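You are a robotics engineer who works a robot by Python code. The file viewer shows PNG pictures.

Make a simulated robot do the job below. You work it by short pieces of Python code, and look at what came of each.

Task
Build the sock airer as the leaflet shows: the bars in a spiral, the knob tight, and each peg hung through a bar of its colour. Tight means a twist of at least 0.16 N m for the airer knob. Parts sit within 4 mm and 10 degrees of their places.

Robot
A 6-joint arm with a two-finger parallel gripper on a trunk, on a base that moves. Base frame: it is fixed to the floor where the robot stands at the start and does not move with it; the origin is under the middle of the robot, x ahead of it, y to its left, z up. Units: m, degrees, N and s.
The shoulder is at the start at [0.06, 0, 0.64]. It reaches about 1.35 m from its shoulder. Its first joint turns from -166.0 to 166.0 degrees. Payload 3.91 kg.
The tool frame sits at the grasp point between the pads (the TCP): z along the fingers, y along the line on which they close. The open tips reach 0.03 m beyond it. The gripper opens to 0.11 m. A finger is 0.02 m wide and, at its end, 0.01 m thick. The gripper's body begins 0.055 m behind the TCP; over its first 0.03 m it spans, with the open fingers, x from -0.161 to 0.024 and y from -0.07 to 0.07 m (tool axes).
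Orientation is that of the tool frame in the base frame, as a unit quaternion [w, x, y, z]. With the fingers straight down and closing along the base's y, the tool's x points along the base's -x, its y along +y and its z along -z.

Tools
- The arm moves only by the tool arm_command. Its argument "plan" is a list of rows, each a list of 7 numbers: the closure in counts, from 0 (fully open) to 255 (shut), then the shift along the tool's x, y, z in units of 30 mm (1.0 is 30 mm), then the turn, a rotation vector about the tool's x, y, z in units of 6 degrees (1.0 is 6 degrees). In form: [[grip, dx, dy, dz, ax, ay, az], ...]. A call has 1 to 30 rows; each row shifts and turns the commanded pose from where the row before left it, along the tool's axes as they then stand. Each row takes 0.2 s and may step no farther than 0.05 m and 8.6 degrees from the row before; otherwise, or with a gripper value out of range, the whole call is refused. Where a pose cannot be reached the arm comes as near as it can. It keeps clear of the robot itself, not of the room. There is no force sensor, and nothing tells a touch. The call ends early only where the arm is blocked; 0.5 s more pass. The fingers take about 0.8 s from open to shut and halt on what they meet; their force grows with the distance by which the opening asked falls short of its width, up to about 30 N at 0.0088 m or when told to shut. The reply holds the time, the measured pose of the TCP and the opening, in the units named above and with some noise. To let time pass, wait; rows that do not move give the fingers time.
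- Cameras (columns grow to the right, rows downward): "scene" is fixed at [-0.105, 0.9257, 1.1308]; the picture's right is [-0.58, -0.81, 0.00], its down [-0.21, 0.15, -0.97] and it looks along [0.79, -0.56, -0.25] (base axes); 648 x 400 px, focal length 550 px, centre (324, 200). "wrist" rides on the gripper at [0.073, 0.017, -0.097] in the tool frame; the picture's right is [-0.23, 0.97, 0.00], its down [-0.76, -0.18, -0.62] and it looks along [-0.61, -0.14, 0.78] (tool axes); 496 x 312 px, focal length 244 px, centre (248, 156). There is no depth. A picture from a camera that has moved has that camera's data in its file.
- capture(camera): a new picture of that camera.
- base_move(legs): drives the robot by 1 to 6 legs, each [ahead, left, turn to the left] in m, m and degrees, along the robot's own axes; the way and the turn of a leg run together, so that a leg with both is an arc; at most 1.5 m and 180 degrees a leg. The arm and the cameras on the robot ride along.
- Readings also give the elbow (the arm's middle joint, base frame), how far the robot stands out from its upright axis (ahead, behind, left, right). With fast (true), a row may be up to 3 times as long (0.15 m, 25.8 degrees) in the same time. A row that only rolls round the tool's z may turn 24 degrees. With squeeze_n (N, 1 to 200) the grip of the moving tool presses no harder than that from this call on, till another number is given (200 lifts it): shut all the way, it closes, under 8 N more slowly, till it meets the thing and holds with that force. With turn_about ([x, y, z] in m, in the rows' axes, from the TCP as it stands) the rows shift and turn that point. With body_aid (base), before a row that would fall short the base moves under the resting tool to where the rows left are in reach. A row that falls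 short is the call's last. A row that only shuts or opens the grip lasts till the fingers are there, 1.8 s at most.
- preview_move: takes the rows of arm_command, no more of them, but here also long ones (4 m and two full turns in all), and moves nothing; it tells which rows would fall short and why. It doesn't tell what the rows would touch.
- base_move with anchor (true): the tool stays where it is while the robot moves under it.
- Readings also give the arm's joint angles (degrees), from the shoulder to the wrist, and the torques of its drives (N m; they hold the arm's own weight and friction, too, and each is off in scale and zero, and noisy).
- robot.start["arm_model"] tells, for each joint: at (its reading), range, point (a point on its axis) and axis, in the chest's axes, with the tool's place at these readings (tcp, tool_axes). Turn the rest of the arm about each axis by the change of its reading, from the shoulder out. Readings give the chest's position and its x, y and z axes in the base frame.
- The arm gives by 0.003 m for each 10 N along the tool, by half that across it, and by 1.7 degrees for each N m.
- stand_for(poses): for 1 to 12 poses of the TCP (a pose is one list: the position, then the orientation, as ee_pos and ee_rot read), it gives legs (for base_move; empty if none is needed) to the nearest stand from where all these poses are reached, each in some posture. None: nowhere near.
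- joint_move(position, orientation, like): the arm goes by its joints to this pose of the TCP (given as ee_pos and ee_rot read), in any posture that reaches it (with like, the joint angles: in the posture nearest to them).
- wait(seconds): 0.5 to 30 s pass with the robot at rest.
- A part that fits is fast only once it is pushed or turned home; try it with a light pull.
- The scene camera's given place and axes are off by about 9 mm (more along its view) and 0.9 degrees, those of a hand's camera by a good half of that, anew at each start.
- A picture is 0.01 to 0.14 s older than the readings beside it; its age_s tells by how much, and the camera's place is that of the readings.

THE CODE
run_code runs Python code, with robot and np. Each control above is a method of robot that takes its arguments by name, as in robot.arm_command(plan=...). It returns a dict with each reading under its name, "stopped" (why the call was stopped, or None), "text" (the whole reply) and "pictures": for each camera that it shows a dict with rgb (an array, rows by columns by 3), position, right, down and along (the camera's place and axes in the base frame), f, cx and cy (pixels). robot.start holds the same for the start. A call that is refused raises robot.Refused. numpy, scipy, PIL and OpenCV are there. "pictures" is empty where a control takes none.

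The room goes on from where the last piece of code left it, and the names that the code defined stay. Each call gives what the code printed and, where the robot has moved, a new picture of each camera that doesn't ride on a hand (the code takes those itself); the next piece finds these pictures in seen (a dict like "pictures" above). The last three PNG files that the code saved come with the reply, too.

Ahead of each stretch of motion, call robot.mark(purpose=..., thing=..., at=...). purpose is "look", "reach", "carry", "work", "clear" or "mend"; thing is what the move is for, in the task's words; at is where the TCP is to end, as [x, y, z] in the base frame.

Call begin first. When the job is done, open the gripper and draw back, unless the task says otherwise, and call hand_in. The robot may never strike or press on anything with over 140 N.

Request:
begin()

```text
The code runs in /workdir/runs/start0.
time_s: 0.0
ee_pos: [0.1877, 0.5798, 1.0936]
ee_rot: [-0.001, 0.0, 1.0, 0.0]
finger_gap: 0.1102
joint angles: [-77.6, -0.1, 0.0, 87.8, 0.0, 92.1, 77.6]
joint torques: [0.74, -27.77, -1.57, -22.05, 0.0, 0.26, 0.07]
elbow: [0.068, 0.0467, 1.2325]
robot x, y, heading: [0.0008, 0.0025, 0.0]
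stands out: [0.351, 0.305, 0.649, 0.305]
chest position: [0.0614, 0.001, 0.6396]
chest axes: [[1.0, 0.0, -0.0014], [0.0, 1.0, -0.002], [0.0014, 0.002, 1.0]]
at 0 s; pictures: scene
```

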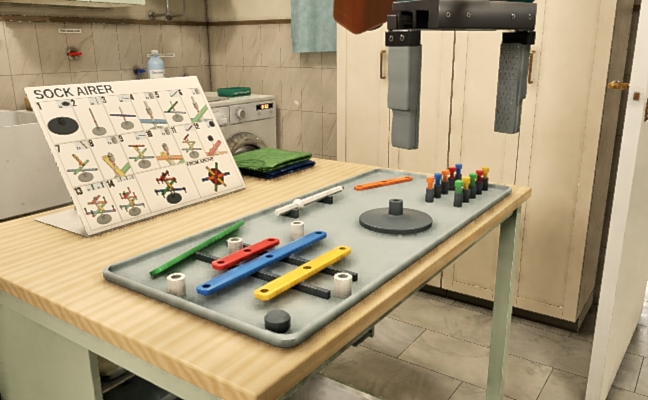

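```python
import pprint
from PIL import Image
s=robot.start
for k,v in s.items():
    if k not in('pictures','text'): print(k, v)
print(s['text'])
for k,v in s['pictures'].items(): print(k,{a:b for a,b in v.items() if a!='rgb'})
r=robot.capture(camera='wrist')
print(r['text'])
w=r['pictures']['wrist']; print({a:b for a,b in w.items() if a!='rgb'})
Image.fromarray(w['rgb']).resize((992,624),Image.LANCZOS).save('w0.png')
sc=s['pictures']['scene']
Image.fromarray(sc['rgb'][60:250,10:260]).resize((1250,950),Image.BICUBIC).save('leaf.png')
Image.fromarray(sc['rgb'][150:360,90:540]).resize((1800,840),Image.BICUBIC).save('tray.png')
```

```text
stopped None
time_s 0.0
ee_pos [0.1877, 0.5798, 1.0936]
ee_rot [-0.001, 0.0, 1.0, 0.0]
finger_gap 0.1102
joint angles [-77.6, -0.1, 0.0, 87.8, 0.0, 92.1, 77.6]
joint torques [0.74, -27.77, -1.57, -22.05, 0.0, 0.26, 0.07]
elbow [0.068, 0.0467, 1.2325]
robot x, y, heading [0.0008, 0.0025, 0.0]
stands out [0.351, 0.305, 0.649, 0.305]
chest position [0.0614, 0.001, 0.6396]
chest axes [[1.0, 0.0, -0.0014], [0.0, 1.0, -0.002], [0.0014, 0.002, 1.0]]
arm_model {'at': [-77.61, -0.06, 0.0, 87.81, 0.02, 92.13, 77.64], 'range': [[-164.0, 164.0], [-84.0, 118.0], [0.0, 0.0], [2.0, 147.0], [-164.0, 164.0], [-115.0, 115.0], [-172.0, 172.0]], 'point': [[-0.0007, -0.001, -0.1494], [-0.0009, -0.0013, 0.0006], [-0.0012, -0.0018, 0.1784], [0.0081, 0.0421, 0.5936], [0.0451, 0.2111, 0.647], [0.1249, 0.5742, 0.6625], [0.125, 0.5745, 0.5925]], 'axis': [[0.0014, 0.002, -1.0], [-0.9767, 0.2146, -0.0009], [0.0, 0.0, 0.0], [-0.9767, 0.2146, -0.0009], [0.2143, 0.9759, 0.0416], [-0.9767, 0.2146, -0.0007], [0.0016, 0.0041, -1.0]], 'slides': [False, False, False, False, False, False, False], 'tcp': [0.1252, 0.575, 0.4575], 'tool_axes': [[-1.0, 0.0005, -0.0016], [0.0005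, 1.0, 0.0041], [0.0016, 0.0041, -1.0]]}
time_s: 0.0
ee_pos: [0.1877, 0.5798, 1.0936]
ee_rot: [-0.001, 0.0, 1.0, 0.0]
finger_gap: 0.1102
joint angles: [-77.6, -0.1, 0.0, 87.8, 0.0, 92.1, 77.6]
joint torques: [0.74, -27.77, -1.57, -22.05, 0.0, 0.26, 0.07]
elbow: [0.068, 0.0467, 1.2325]
robot x, y, heading: [0.0008, 0.0025, 0.0]
stands out: [0.351, 0.305, 0.649, 0.305]
chest position: [0.0614, 0.001, 0.6396]
chest axes: [[1.0, 0.0, -0.0014], [0.0, 1.0, -0.002], [0.0014, 0.002, 1.0]]
scene {'position': array([-0.105 ,  0.9257,  1.1308]), 'right': array([-0.5837, -0.812 ,  0.    ]), 'down': array([-0.2059,  0.148 , -0.9673]), 'along': array([ 0.7854, -0.5646, -0.2536]), 'f': 549.5, 'cx': 324.0, 'cy': 200.0, 'age_s': 0.128}
wrist {'position': array([0.1145, 0.5963, 1.1919]), 'right': array([2.271e-01, 9.738e-01, 1.000e-04]), 'down': array([ 0.7617, -0.1776,  0.6232]), 'along': array([ 0.6069, -0.1414, -0.7821]), 'f': 244.3, 'cx': 248.0, 'cy': 156.0, 'age_s': 0.125}
taken
{'position': array([0.1145, 0.5963, 1.1919]), 'right': array([2.271e-01, 9.738e-01, 1.000e-04]), 'down': array([ 0.7617, -0.1776,  0.6232]), 'along': array([ 0.6069, -0.1414, -0.7821]), 'f': 244.3, 'cx': 248.0, 'cy': 156.0, 'age_s': 0.125}
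at 0 s; pictures: w0.png, leaf.png, tray.png
```

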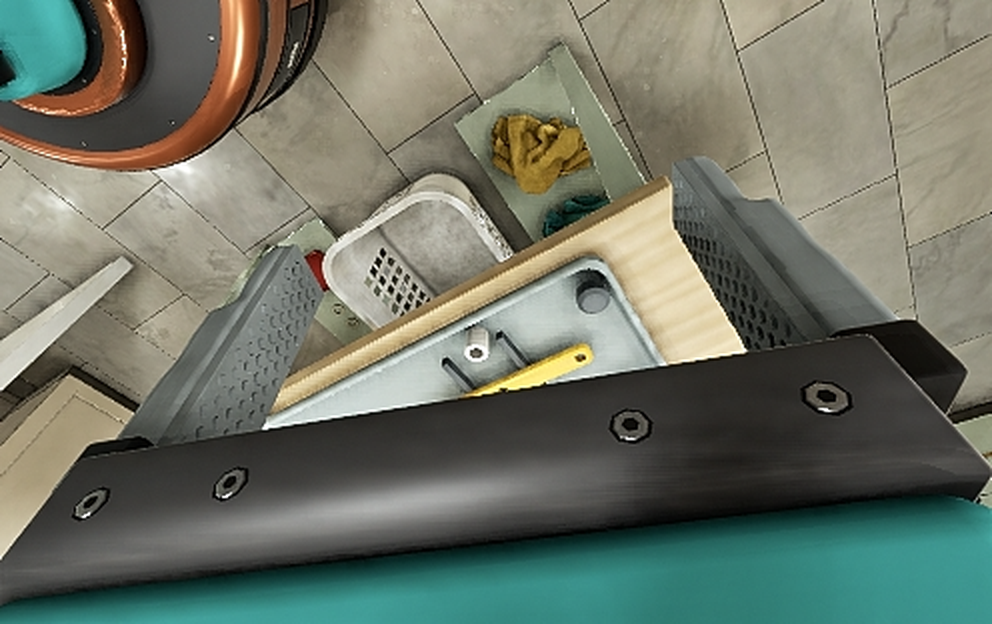

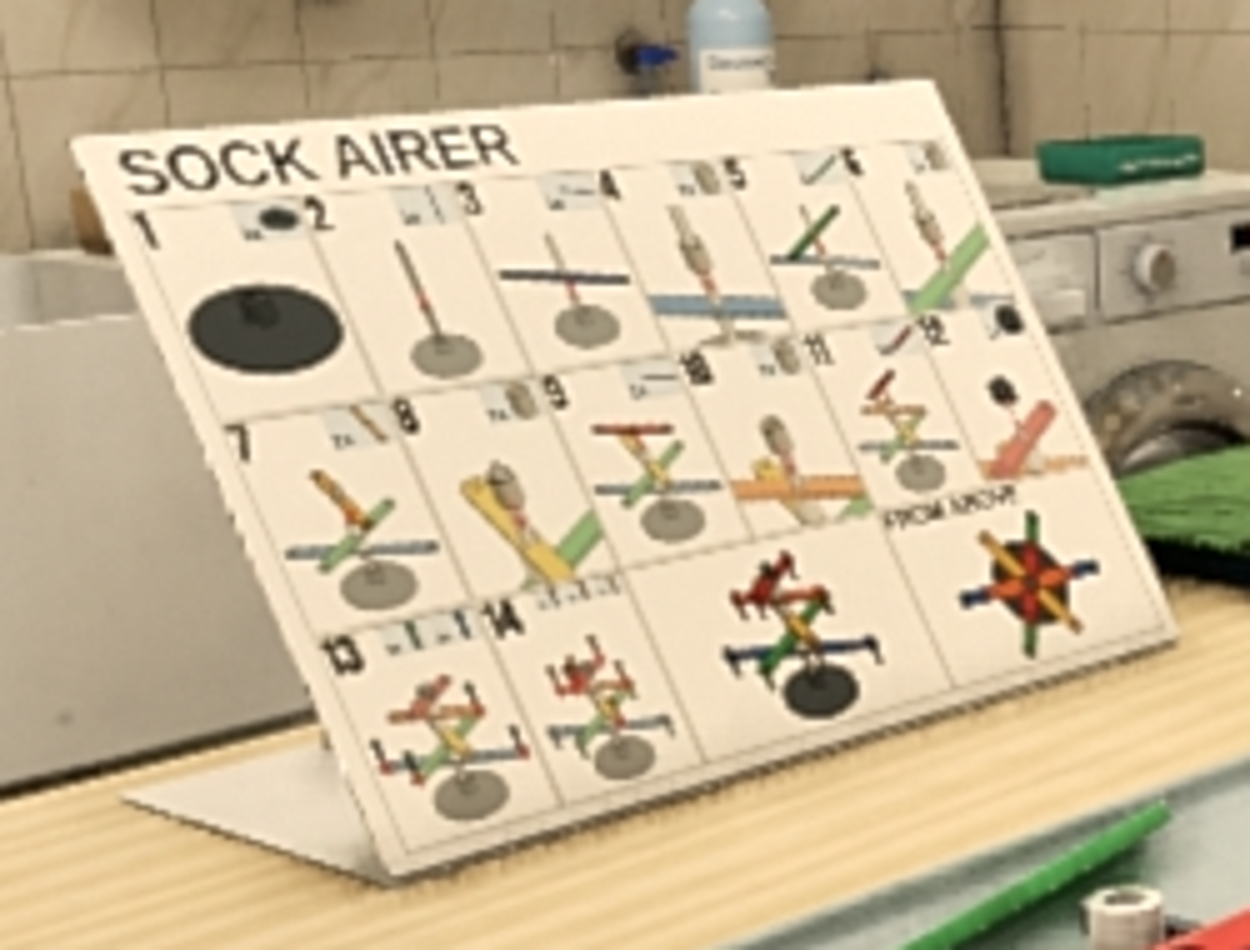

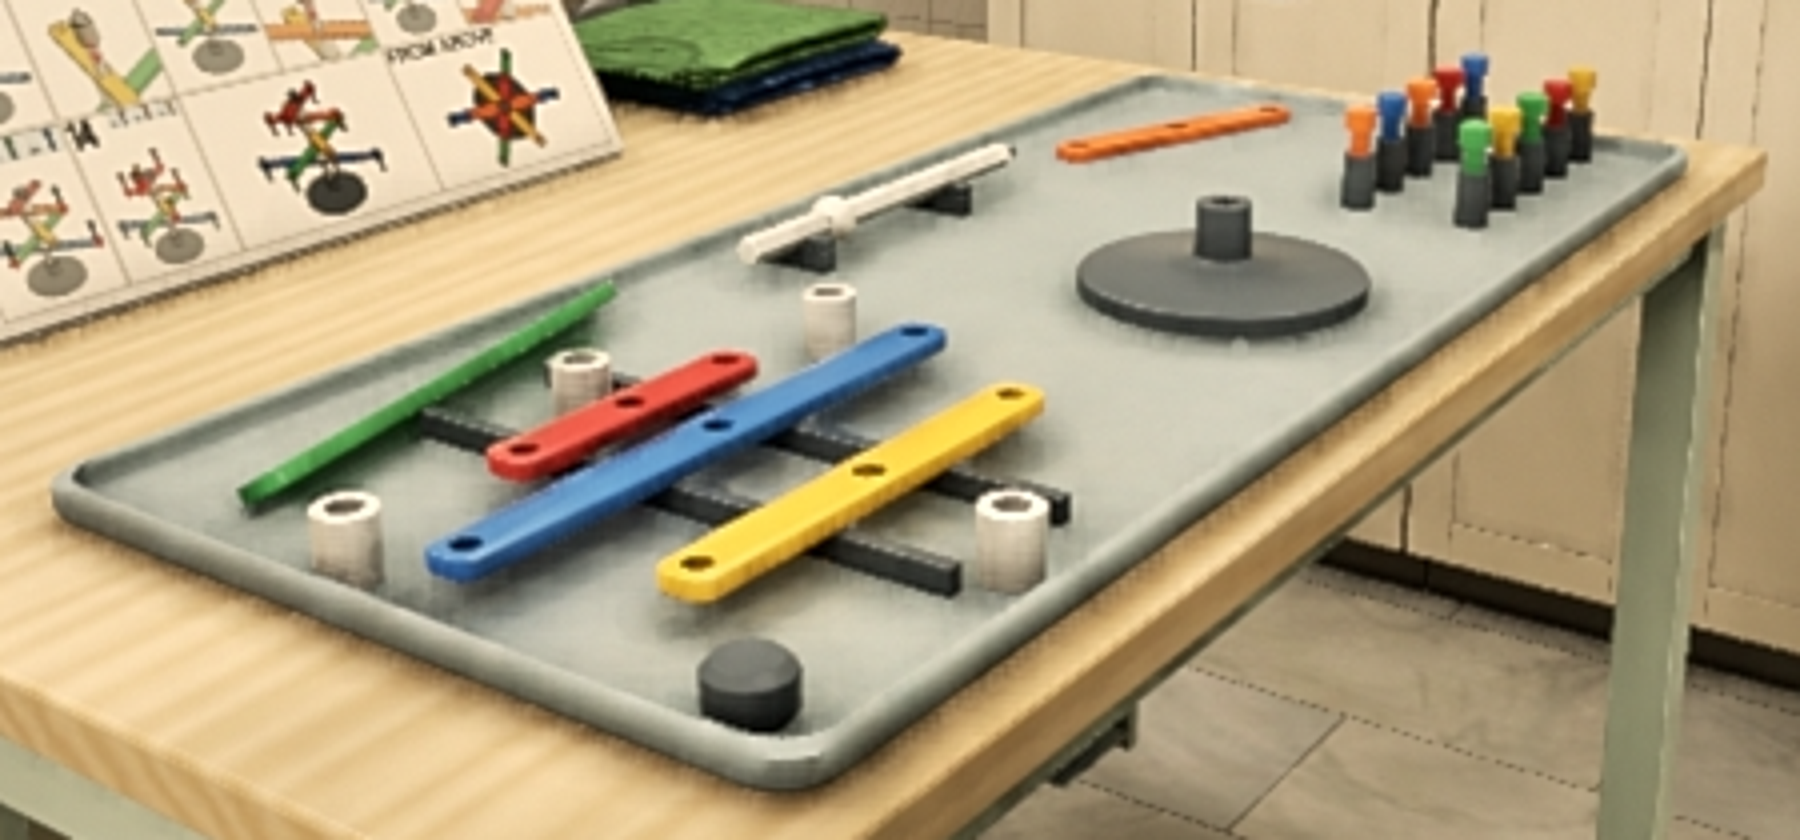

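```python
import cv2
from scipy.spatial.transform import Rotation as Rot
from scipy.optimize import least_squares
np.set_printoptions(precision=4,suppress=True,linewidth=160)
def cap(cam,n=1):
    ps=[robot.capture(camera=cam)['pictures'][cam] for i in range(n)]
    p=dict(ps[-1]); p['rgb']=np.mean([q['rgb'].astype(float) for q in ps],0)
    for k in('position','right','down','along'): p[k]=np.mean([q[k] for q in ps],0)
    return p
def ray(p,u,v):
    d=np.array(p['along'])+np.array(p['right'])*(u-p['cx'])/p['f']+np.array(p['down'])*(v-p['cy'])/p['f']
    return d/np.linalg.norm(d)
def onz(p,u,v,z):
    d=ray(p,u,v); return p['position']+d*(z-p['position'][2])/d[2]
def proj(p,X):
    X=np.asarray(X,float)-p['position']; z=X@p['along']
    return np.stack([p['cx']+p['f']*(X@p['right'])/z,p['cy']+p['f']*(X@p['down'])/z],-1)
def tri(obs):
    A=np.zeros((3,3));b=np.zeros(3)
    for p,u,v in obs:
        d=ray(p,u,v);M=np.eye(3)-np.outer(d,d);A+=M;b+=M@p['position']
    X=np.linalg.solve(A,b)
    return X,[np.round(proj(p,X)-[u,v],1) for p,u,v in obs]
def crop(p,x0,y0,x1,y1,s,name,grid=10,marks=None):
    im=p['rgb'] if isinstance(p,dict) else p
    a=np.clip(im[y0:y1,x0:x1],0,255).astype(np.uint8)
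    a=cv2.resize(a,None,fx=s,fy=s,interpolation=cv2.INTER_CUBIC)
    # pixel coordinate convention: continuous, pixel i spans [i,i+1)
    if grid:
        for x in range(-(-x0//grid)*grid,x1,grid):
            X=int((x-x0)*s); cv2.line(a,(X,0),(X,8),(255,0,255),1); cv2.putText(a,str(x),(X+2,20),0,0.4,(255,0,255),1)
        for y in range(-(-y0//grid)*grid,y1,grid):
            Y=int((y-y0)*s); cv2.line(a,(0,Y),(8,Y),(255,0,255),1); cv2.putText(a,str(y),(10,Y+4),0,0.4,(255,0,255),1)
    if marks is not None:
        for m in marks:
            cv2.circle(a,(int(round((m[0]-x0)*s)),int(round((m[1]-y0)*s))),2,(255,0,255),-1)
    Image.fromarray(a).save(name)
S0=cap('scene',16); W0=cap('wrist',8)
print(tri([(S0,277.3,316.5),(W0,297,150)]))
print(tri([(S0,343,276),(W0,238,176.5)]))
print(tri([(S0,264.3,291),(W0,290.5,178.5)]))
crop(S0,20,70,250,240,6,'leaf.png',grid=20)
crop(W0,180,100,340,210,8,'w0.png')
crop(S0,340,155,510,245,9,'tray.png')
```

```text
(array([0.4032, 0.6245, 0.8332]), [array([2.3, 1.7]), array([1.3, 1.3])])
(array([0.4323, 0.5047, 0.8455]), [array([2.2, 1.4]), array([1.2, 1.2])])
(array([0.4706, 0.6037, 0.8356]), [array([1.9, 1.6]), array([1.1, 1.2])])
at 0 s; pictures: leaf.png, w0.png, tray.png
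```

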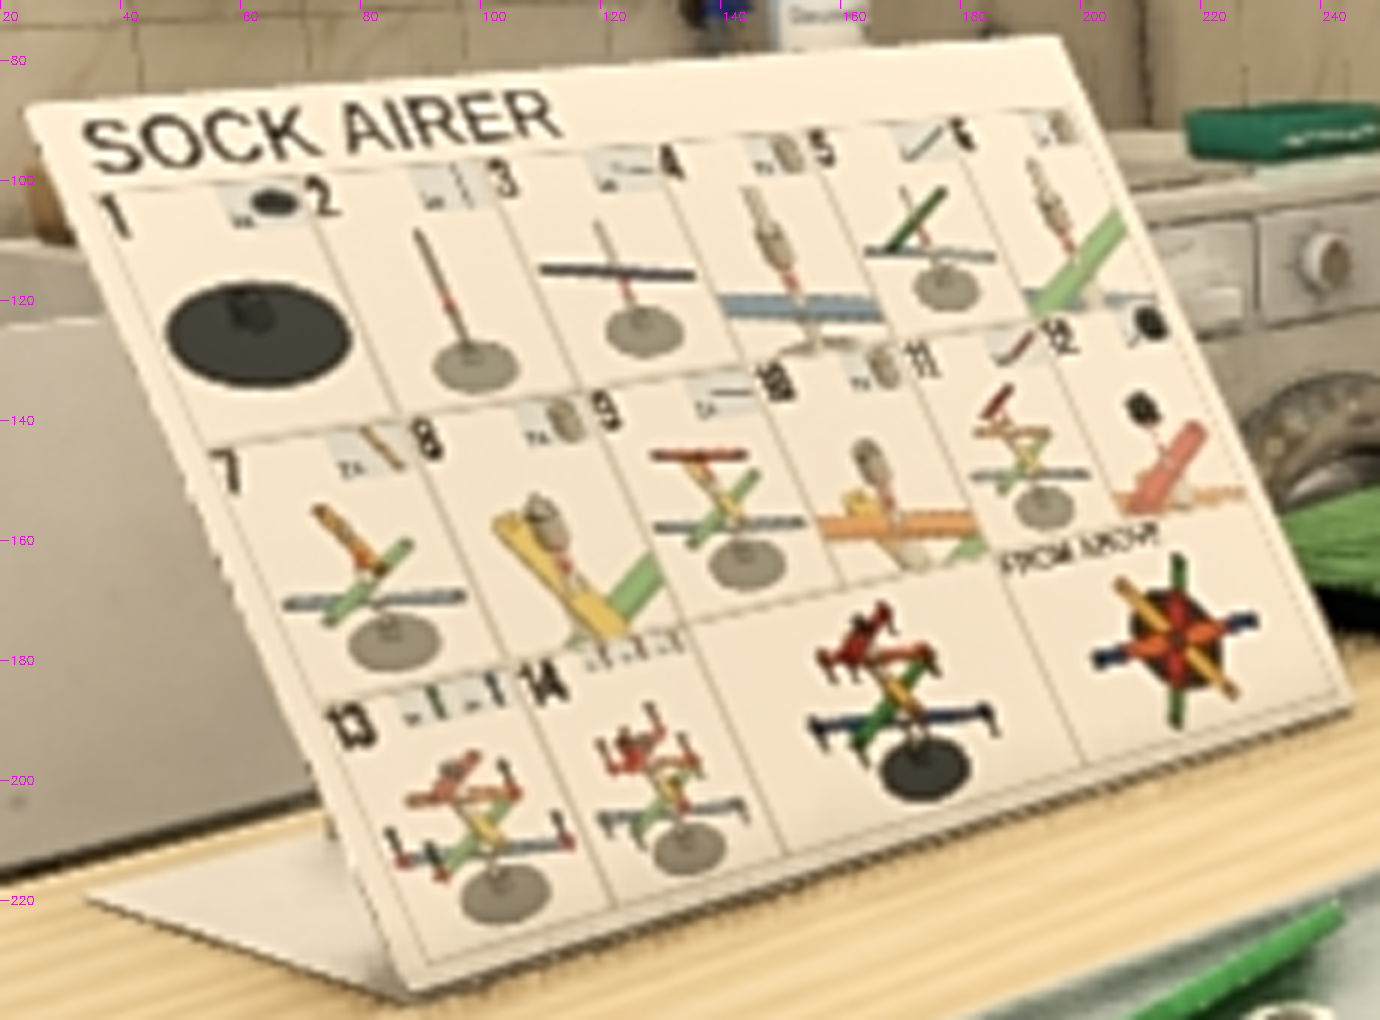

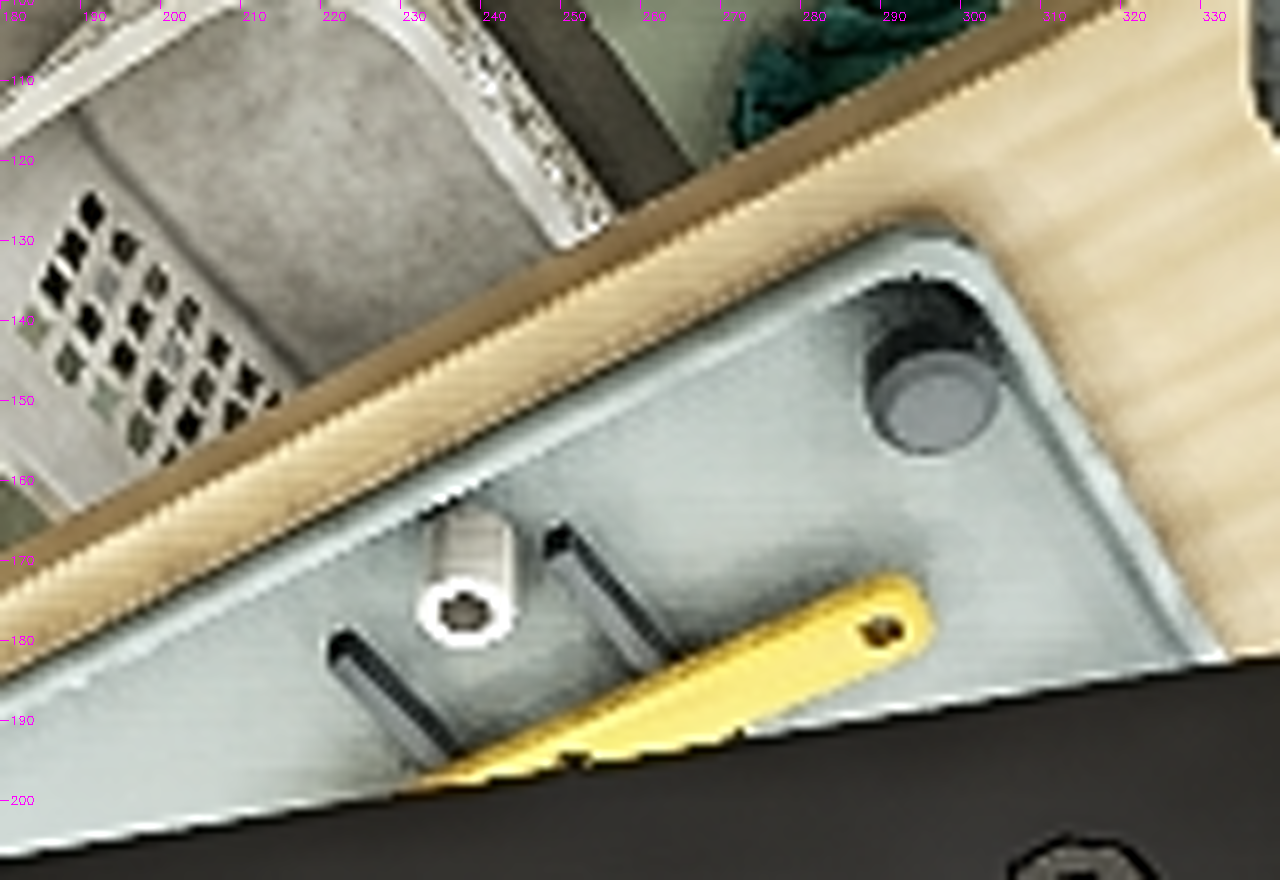

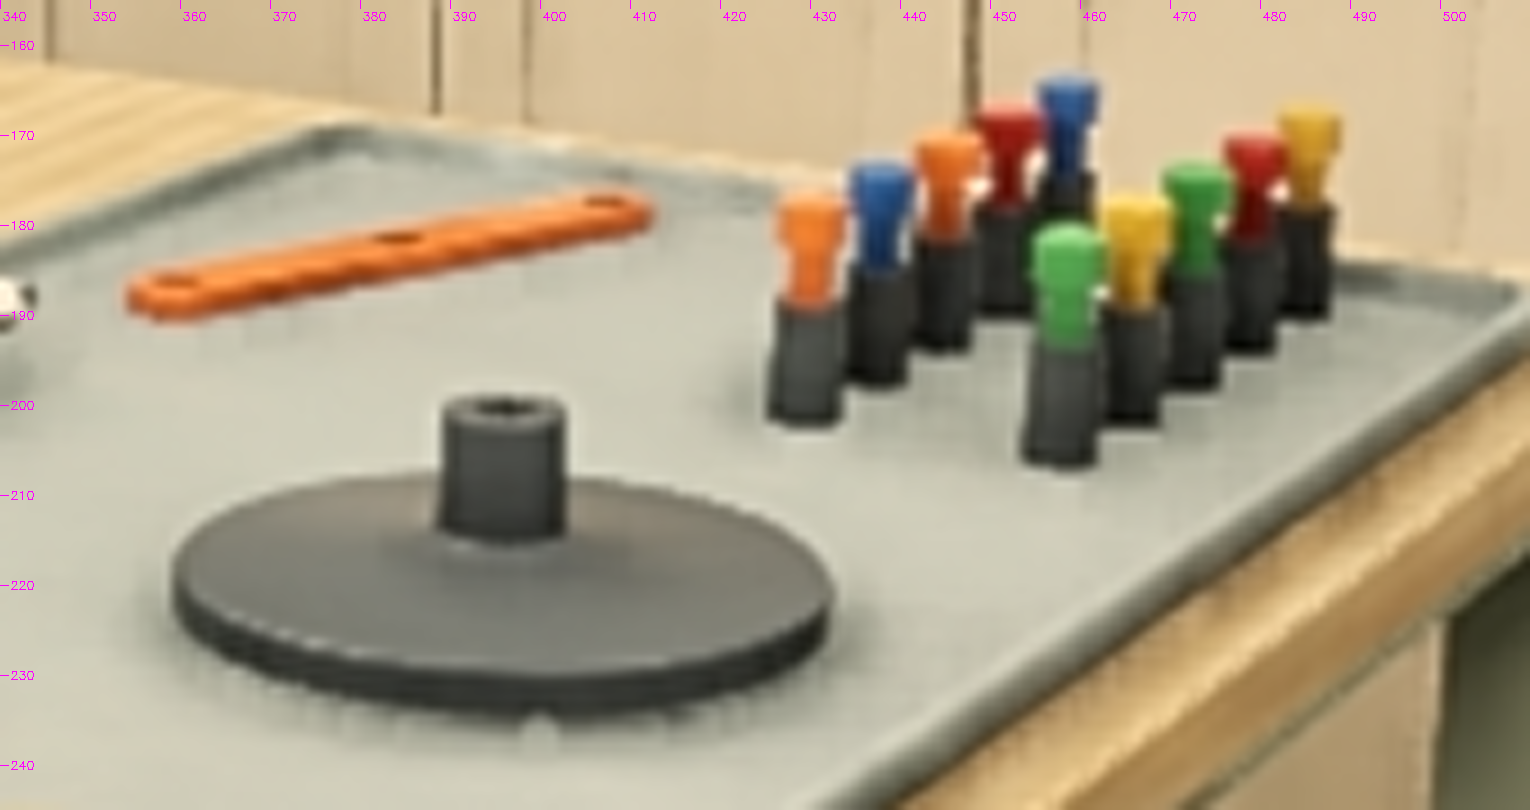

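```python
# leaflet corners in scene px
C=np.array([[20+25/6,70+104/6],[20+1058/6,70+36/6],[20+1355/6,70+706/6],[20+408/6,70+992/6]])
def fitrect(x):
    O=x[:3];R=Rot.from_rotvec(x[3:6]).as_matrix();w,h=x[6:8]
    P=np.array([O+R@[0,0,h],O+R@[w,0,h],O+R@[w,0,0],O])
    return np.r_[(proj(S0,P)-C).ravel(),(O[2]-0.81)*1000]
O=onz(S0,*C[3],0.81);print(O,onz(S0,*C[2],0.81))
f=least_squares(fitrect,np.r_[O,0,0,-1.5,0.4,0.25]);print(f.x,f.fun)
w,h=f.x[6:8];Rl=Rot.from_rotvec(f.x[3:6]).as_matrix();print(Rl)
Wd=1500;Hd=int(Wd*h/w)
H=cv2.getPerspectiveTransform(np.float32(C-0.5),np.float32([[0,0],[Wd,0],[Wd,Hd],[0,Hd]]))
Image.fromarray(np.clip(cv2.warpPerspective(S0['rgb'],H,(Wd,Hd),flags=cv2.INTER_CUBIC),0,255).astype(np.uint8)).save('leaf.png')
def topview(p,z,x0,x1,y0,y1,res,name,grid=0.05,marks=()):
    xs=np.arange(x1,x0,-res);ys=np.arange(y1,y0,-res)
    X,Y=np.meshgrid(xs,ys,indexing='ij');P=np.stack([X,Y,np.full_like(X,z)],-1)
    uv=proj(p,P).astype(np.float32)-0.5
    a=np.clip(cv2.remap(p['rgb'].astype(np.float32),uv[...,0],uv[...,1],cv2.INTER_CUBIC),0,255).astype(np.uint8)
    if grid:
        for x in np.arange(np.ceil(x0/grid)*grid,x1,grid):
            r=int(round((x1-x)/res));cv2.line(a,(0,r),(12,r),(255,0,255),1);cv2.putText(a,'%.3f'%x,(14,r+4),0,0.4,(255,0,255),1)
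        for y in np.arange(np.ceil(y0/grid)*grid,y1,grid):
            c=int(round((y1-y)/res));cv2.line(a,(c,0),(c,12),(255,0,255),1);cv2.putText(a,'%.3f'%y,(c-18,24),0,0.4,(255,0,255),1)
    for m in marks: cv2.drawMarker(a,(int(round((y1-m[1])/res)),int(round((x1-m[0])/res))),(255,0,255),0,9,1)
    if name: Image.fromarray(a).save(name)
    return a
topview(S0,0.815,0.3,1.15,-0.45,0.8,0.0008,'top.png');
```

```text
[0.934  0.7161 0.81  ] [1.1028 0.2998 0.81  ]
[ 0.9339  0.7162  0.81   -0.4573  0.3005 -1.2173  0.4228  0.3031] [ 0.0552 -0.0345 -0.0534  0.038   0.043  -0.0596 -0.0471  0.0507  0.    ]
[[ 0.324   0.8277  0.4583]
 [-0.9459  0.2729  0.1758]
 [ 0.0205 -0.4904  0.8713]]
at 0 s; pictures: leaf.png, top.png
```

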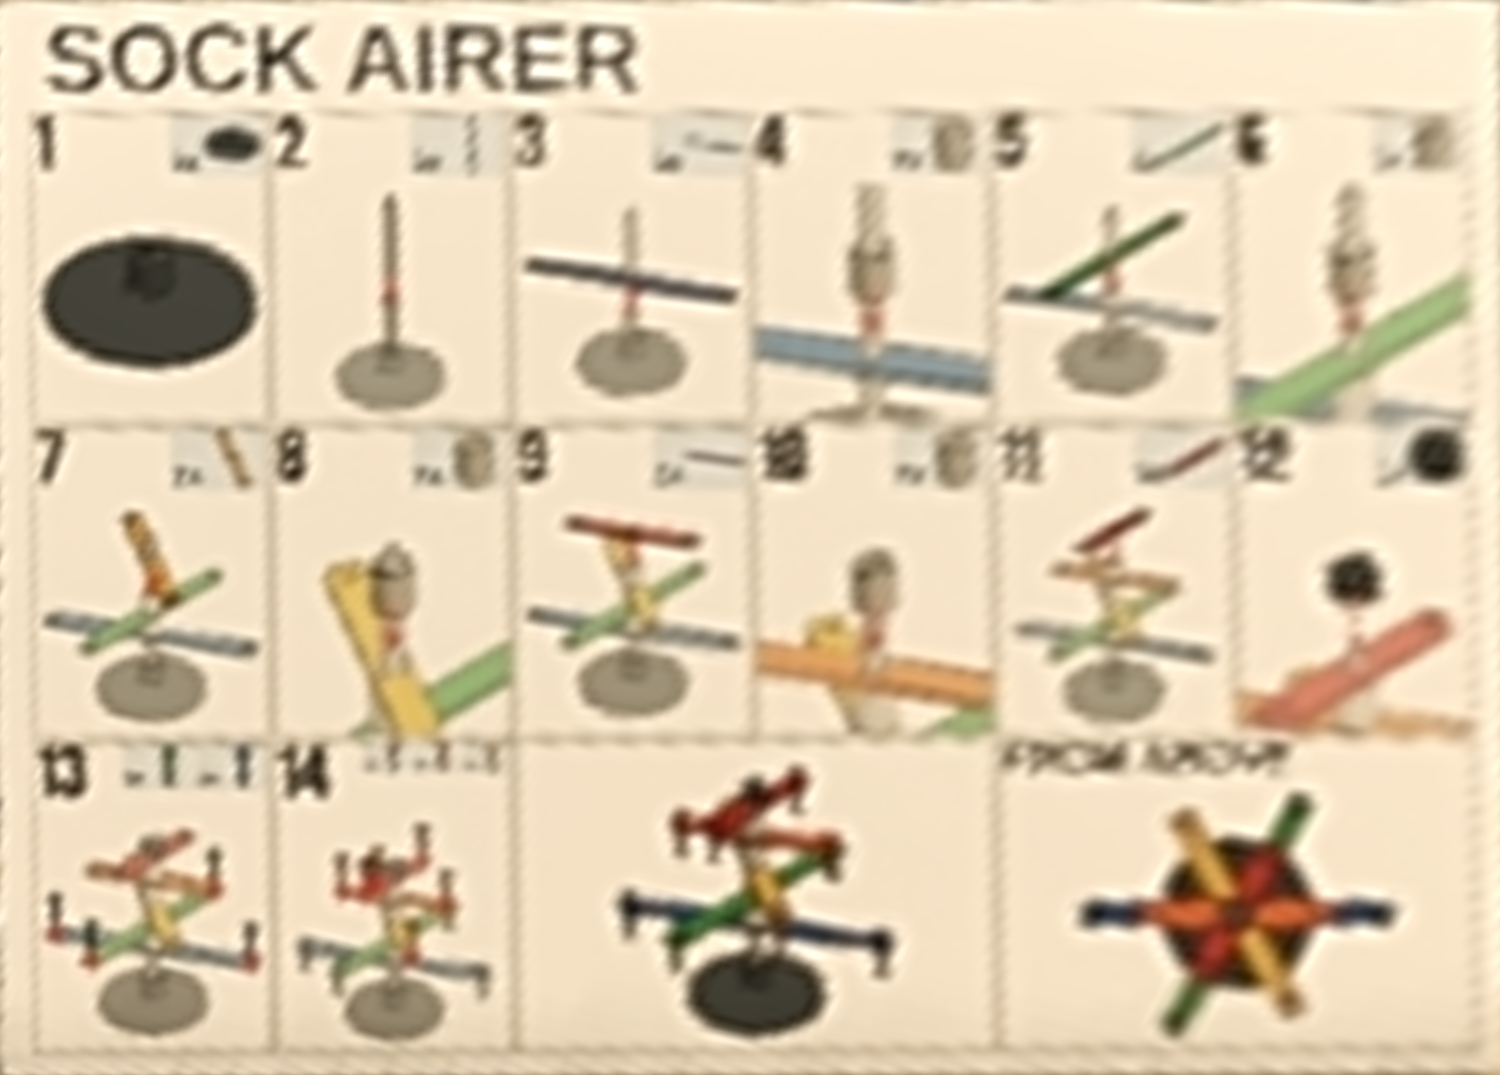

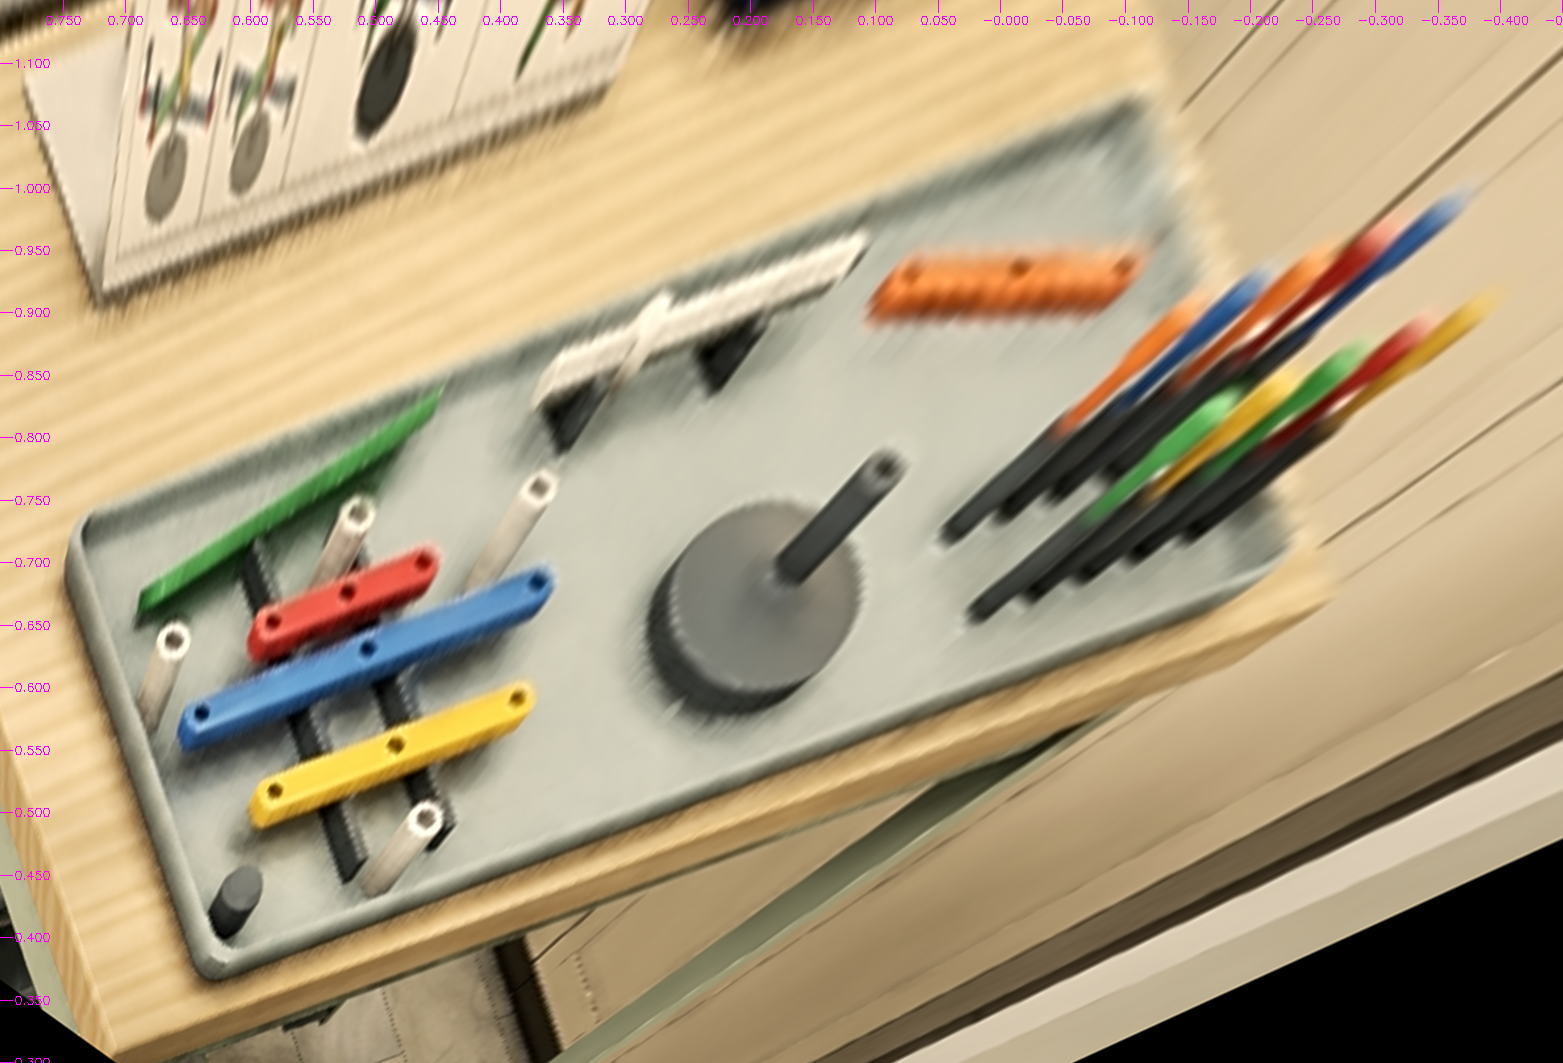

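```python
def q2R(q): return Rot.from_quat([q[1],q[2],q[3],q[0]]).as_matrix()
def R2q(R):
    q=Rot.from_matrix(R).as_quat(); return [q[3],q[0],q[1],q[2]]
P0=np.array(s['ee_pos']);R0=q2R(s['ee_rot'])
pts=np.array([[x,y,z] for x in(-.01,.01) for y in(-.065,-.055,.055,.065) for z in (0.03,)]+[[0,0,0]])
body=np.array([[x,y,z] for x in(-.161,.024) for y in(-.07,.07) for z in (-.055,)])
crop(W0,0,40,496,260,3,'w0.png',grid=20,marks=proj(W0,P0+pts@R0.T))
crop(S0,310,0,560,160,6,'tray.png',grid=20,marks=proj(S0,P0+np.r_[pts,body]@R0.T))
crop(S0,140,175,360,290,8,'top.png',grid=10)
for i in range(4):
    r=robot.capture(camera='wrist');print(r.keys(),r['pictures']['wrist']['position'],r['pictures']['wrist']['along'])
```

```text
dict_keys(['stopped', 'text', 'taken', 'pictures']) [0.1145 0.5963 1.1919] [ 0.6069 -0.1414 -0.7821]
dict_keys(['stopped', 'text', 'taken', 'pictures']) [0.1145 0.5963 1.1919] [ 0.6069 -0.1414 -0.7821]
dict_keys(['stopped', 'text', 'taken', 'pictures']) [0.1145 0.5963 1.1919] [ 0.6069 -0.1414 -0.7821]
dict_keys(['stopped', 'text', 'taken', 'pictures']) [0.1145 0.5963 1.1919] [ 0.6069 -0.1414 -0.7821]
at 0 s; pictures: w0.png, tray.png, top.png
```

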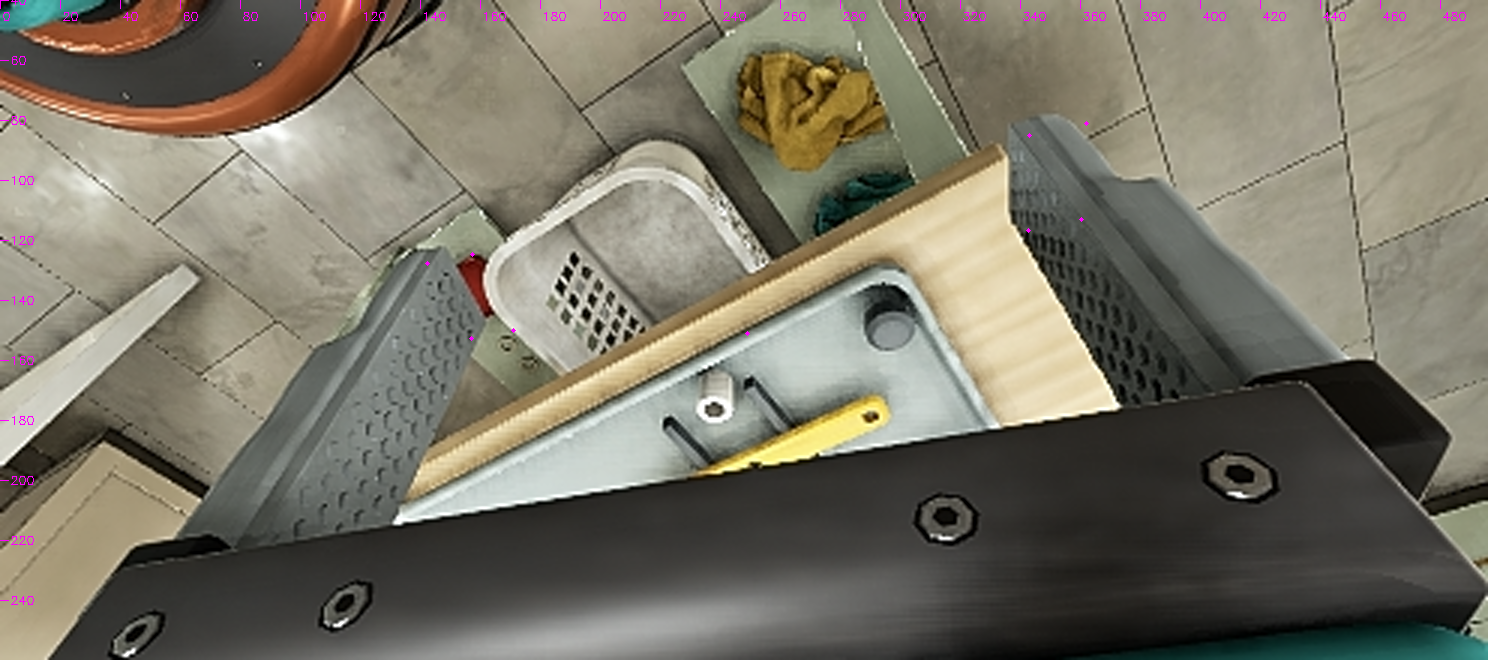

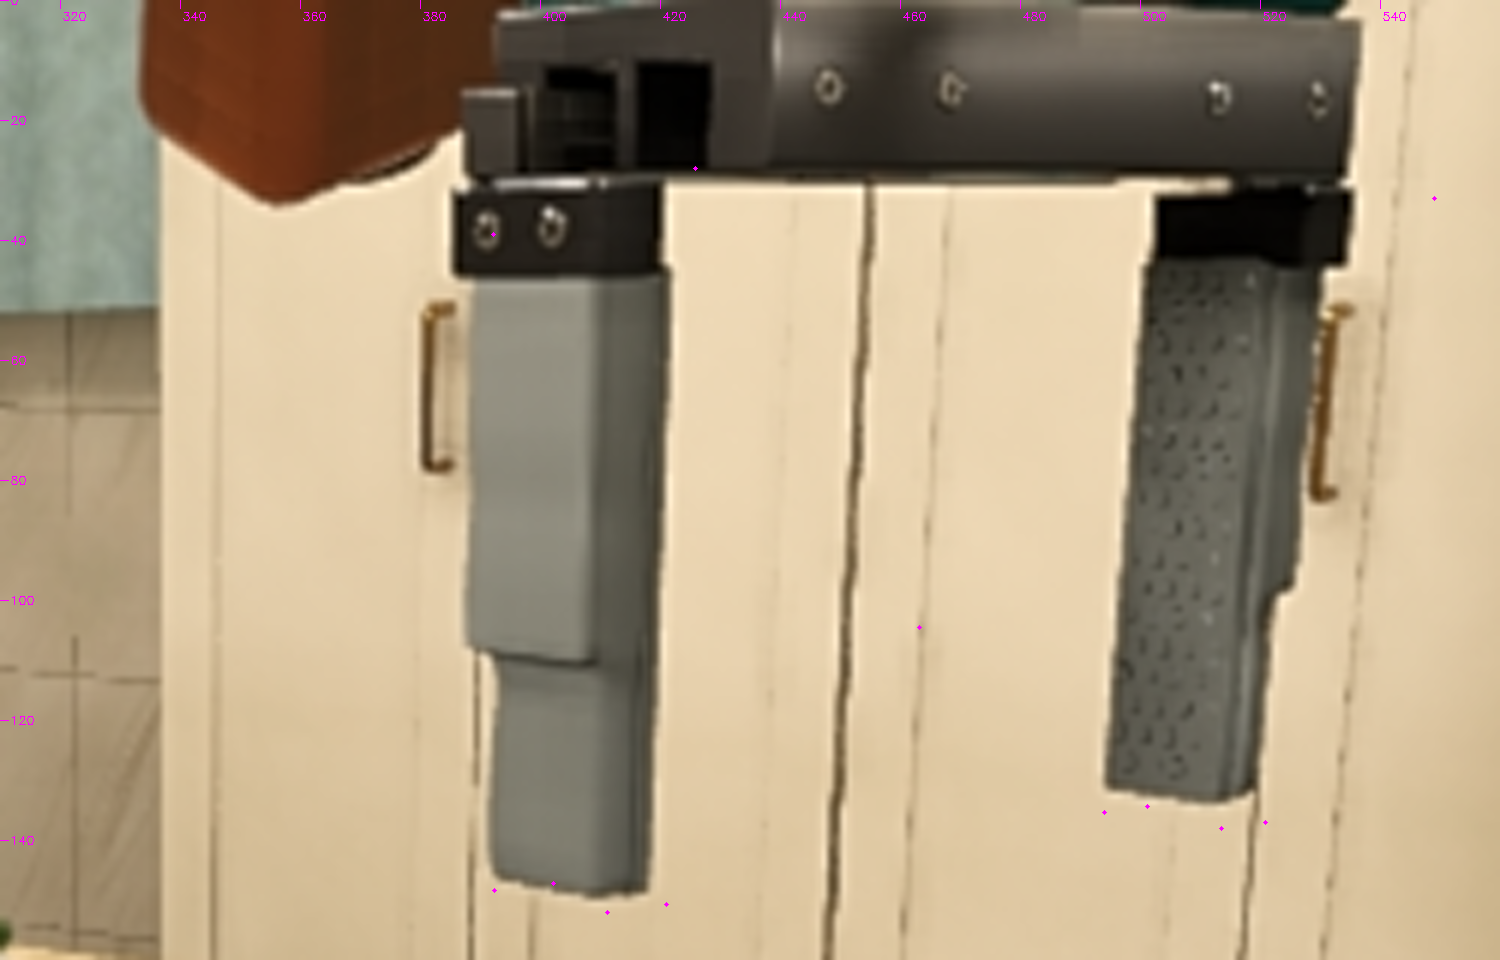

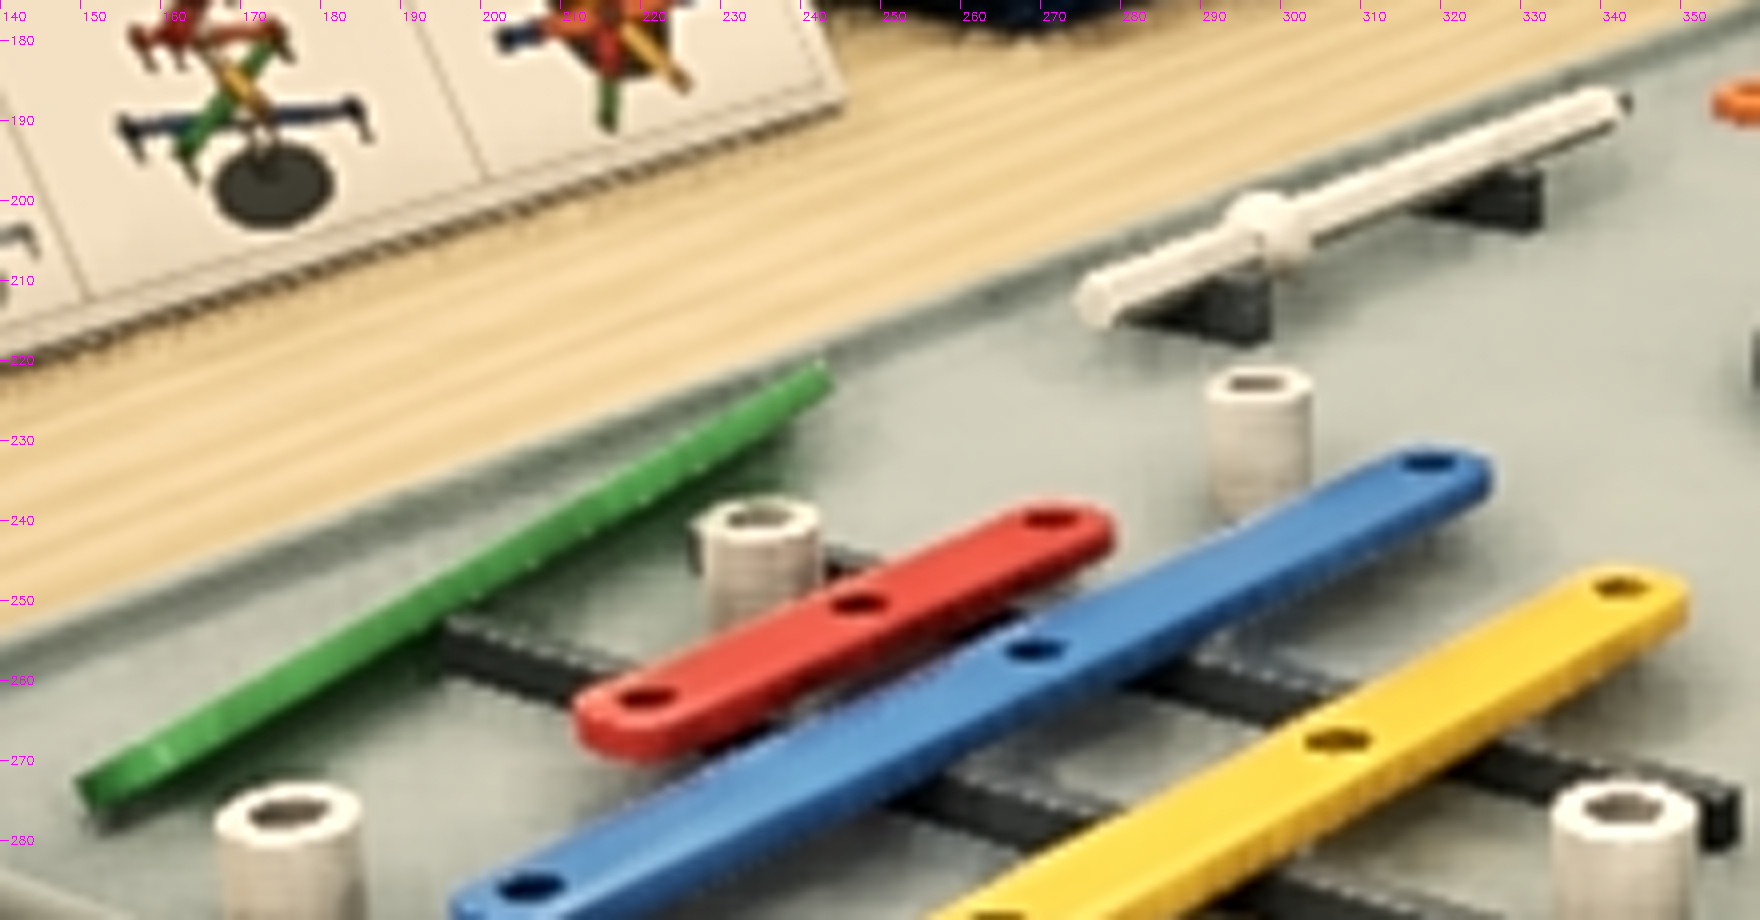

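```python
from scipy.spatial.transform import Slerp
RD=np.diag([-1.,1,-1])
def Rz(a): return Rot.from_euler('z',a,degrees=True).as_matrix()
def Ry(a): return Rot.from_euler('y',a,degrees=True).as_matrix()
def Rx(a): return Rot.from_euler('x',a,degrees=True).as_matrix()
def RT(psi,th=0,ph=0): return Rz(psi)@RD@Ry(-th)@Rx(ph)
def cnt(gap): return float(np.clip(255*(1-gap/0.11),0,255))
class St: pass
st=St(); st.p=P0.copy(); st.R=R0.copy(); st.g=0.; st.last=s; st.mp=P0.copy(); st.mR=R0.copy()
LOG=[]
def mkpath(wps,v=0.04,w=7.5,rnd=0.03,p0=None,Rs=None,g0=None,nmin=1):
    """wps: list of (p,R,g[,v]); corners rounded, eased ends. returns list of (p,R,g)"""
    P=[st.p if p0 is None else p0];Rr=[st.R if Rs is None else Rs];G=[st.g if g0 is None else g0];T=[0]
    for wp in wps:
        p,R,g=wp[:3];vv=wp[3] if len(wp)>3 else v
        p=P[-1] if p is None else np.array(p,float);R=Rr[-1] if R is None else R;g=G[-1] if g is None else g
        ang=np.degrees(Rot.from_matrix(Rr[-1].T@R).magnitude())
        T.append(T[-1]+max(np.linalg.norm(p-P[-1])/vv,ang/w,1e-3));P.append(p);Rr.append(R);G.append(g)
    T=np.array(T);P=np.array(P);sl=Slerp(T,Rot.from_matrix(np.array(Rr)))
    # ease: moving average over the row-time parameter
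    k=1.5 if T[-1]>2.5 else 0.5
    n=max(int(np.ceil(T[-1]+k)),nmin);out=[]
    for i in range(1,n+1):
        t=(T[-1]+k)*i/n;ts=np.clip(np.linspace(t-k,t,15),0,T[-1])
        out.append((np.array([np.interp(ts,T,P[:,j]).mean() for j in range(3)]),sl(ts).mean().as_matrix(),float(np.interp(ts,T,G).mean())))
    out[-1]=(P[-1],Rr[-1],G[-1])
    return out
def torows(path,p=None,R=None):
    p=st.p if p is None else p;R=st.R if R is None else R;rows=[]
    for q,Q,g in path:
        rows.append([float(np.clip(g,0,255))]+list(map(float,R.T@(q-p)/0.03))+list(map(float,np.degrees(Rot.from_matrix(R.T@Q).as_rotvec())/6)));p,R=q,Q
    return rows
def upd(r,verbose=True):
    st.last=r;st.mp=np.array(r['ee_pos']);st.mR=q2R(r['ee_rot']);LOG.append({k:v for k,v in r.items() if k!='pictures'})
    e=np.degrees(Rot.from_matrix(st.mR@st.R.T).as_rotvec())
    if verbose: print('t',r['time_s'],'pos',st.mp,'err mm',np.round((st.mp-st.p)*1000,1),'deg',np.round(e,2),'gap',r['finger_gap'],'stop',r['stopped'],'\n   q',r['joint angles'],'tau',r['joint torques'])
def runpath(path,verbose=True,**kw):
    for i in range(0,len(path),30):
        ch=path[i:i+30]
        r=robot.arm_command(plan=torows(ch),**kw)
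        st.p,st.R,st.g=ch[-1]
        upd(r,verbose)
        if r['stopped']:
            print(r['text']);st.p,st.R=st.mp.copy(),st.mR.copy();return r
    return r
def go(wps,v=0.04,w=7.5,nmin=1,verbose=True,**kw): return runpath(mkpath(wps,v,w,nmin=nmin),verbose,**kw)
def prev(wps,**k):
    path=mkpath(wps,**k);r=robot.preview_move(plan=torows(path[:30]));print(len(path),r['text'])
VW={}
def shot(name,n=4,scene=True):
    w=cap('wrist',n);w['tp']=st.mp.copy();w['tR']=st.mR.copy();w['cp']=st.p.copy();w['cR']=st.R.copy();w['gap']=st.last['finger_gap']
    if scene: w['scene']=cap('scene',n)
    VW[name]=w;return w
W0['tp']=P0;W0['tR']=R0;W0['cp']=P0;W0['cR']=R0;W0['scene']=S0;W0['gap']=0.1102;VW['start']=W0
wp=[([0.52,0.53,1.02],RT(21),0)]
prev(wp)
robot.mark(purpose='look',thing='bars and spacers, on the way to the rod',at=[0.52,0.53,1.02])
r=go(wp);print(r['text'],r['pictures'].keys())
A=shot('A');crop(A,0,0,496,230,3,'w0.png',grid=20)
```

```text
11 every row is in reach
t 3.4 pos [0.5179 0.5267 1.0204] err mm [-2.1 -3.3  0.4] deg [ 0.09  0.13 -0.15] gap 0.1102 stop None 
   q [-49.0, 9.8, 0.0, 83.6, 0.1, 86.5, 28.1] tau [-0.09, -36.74, -1.3, -22.7, -0.22, 0.23, 0.03]
time_s: 3.4
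ee_pos: [0.5179, 0.5267, 1.0204]
ee_rot: [-0.001, -0.181, 0.984, 0.001]
finger_gap: 0.1102
joint angles: [-49.0, 9.8, 0.0, 83.6, 0.1, 86.5, 28.1]
joint torques: [-0.09, -36.74, -1.3, -22.7, -0.22, 0.23, 0.03]
elbow: [0.1553, 0.1119, 1.2155]
joints allow a turn about the tool's z of: [140.0, -200.0]
robot x, y, heading: [0.0008, 0.0025, 0.0]
stands out: [0.688, 0.305, 0.605, 0.305]
chest position: [0.0611, 0.0018, 0.6382]
chest axes: [[1.0, -0.0001, -0.0028], [0.0001, 1.0, -0.0022], [0.0028, 0.0022, 1.0]] dict_keys([])
at 3 s; pictures: scene, w0.png
```

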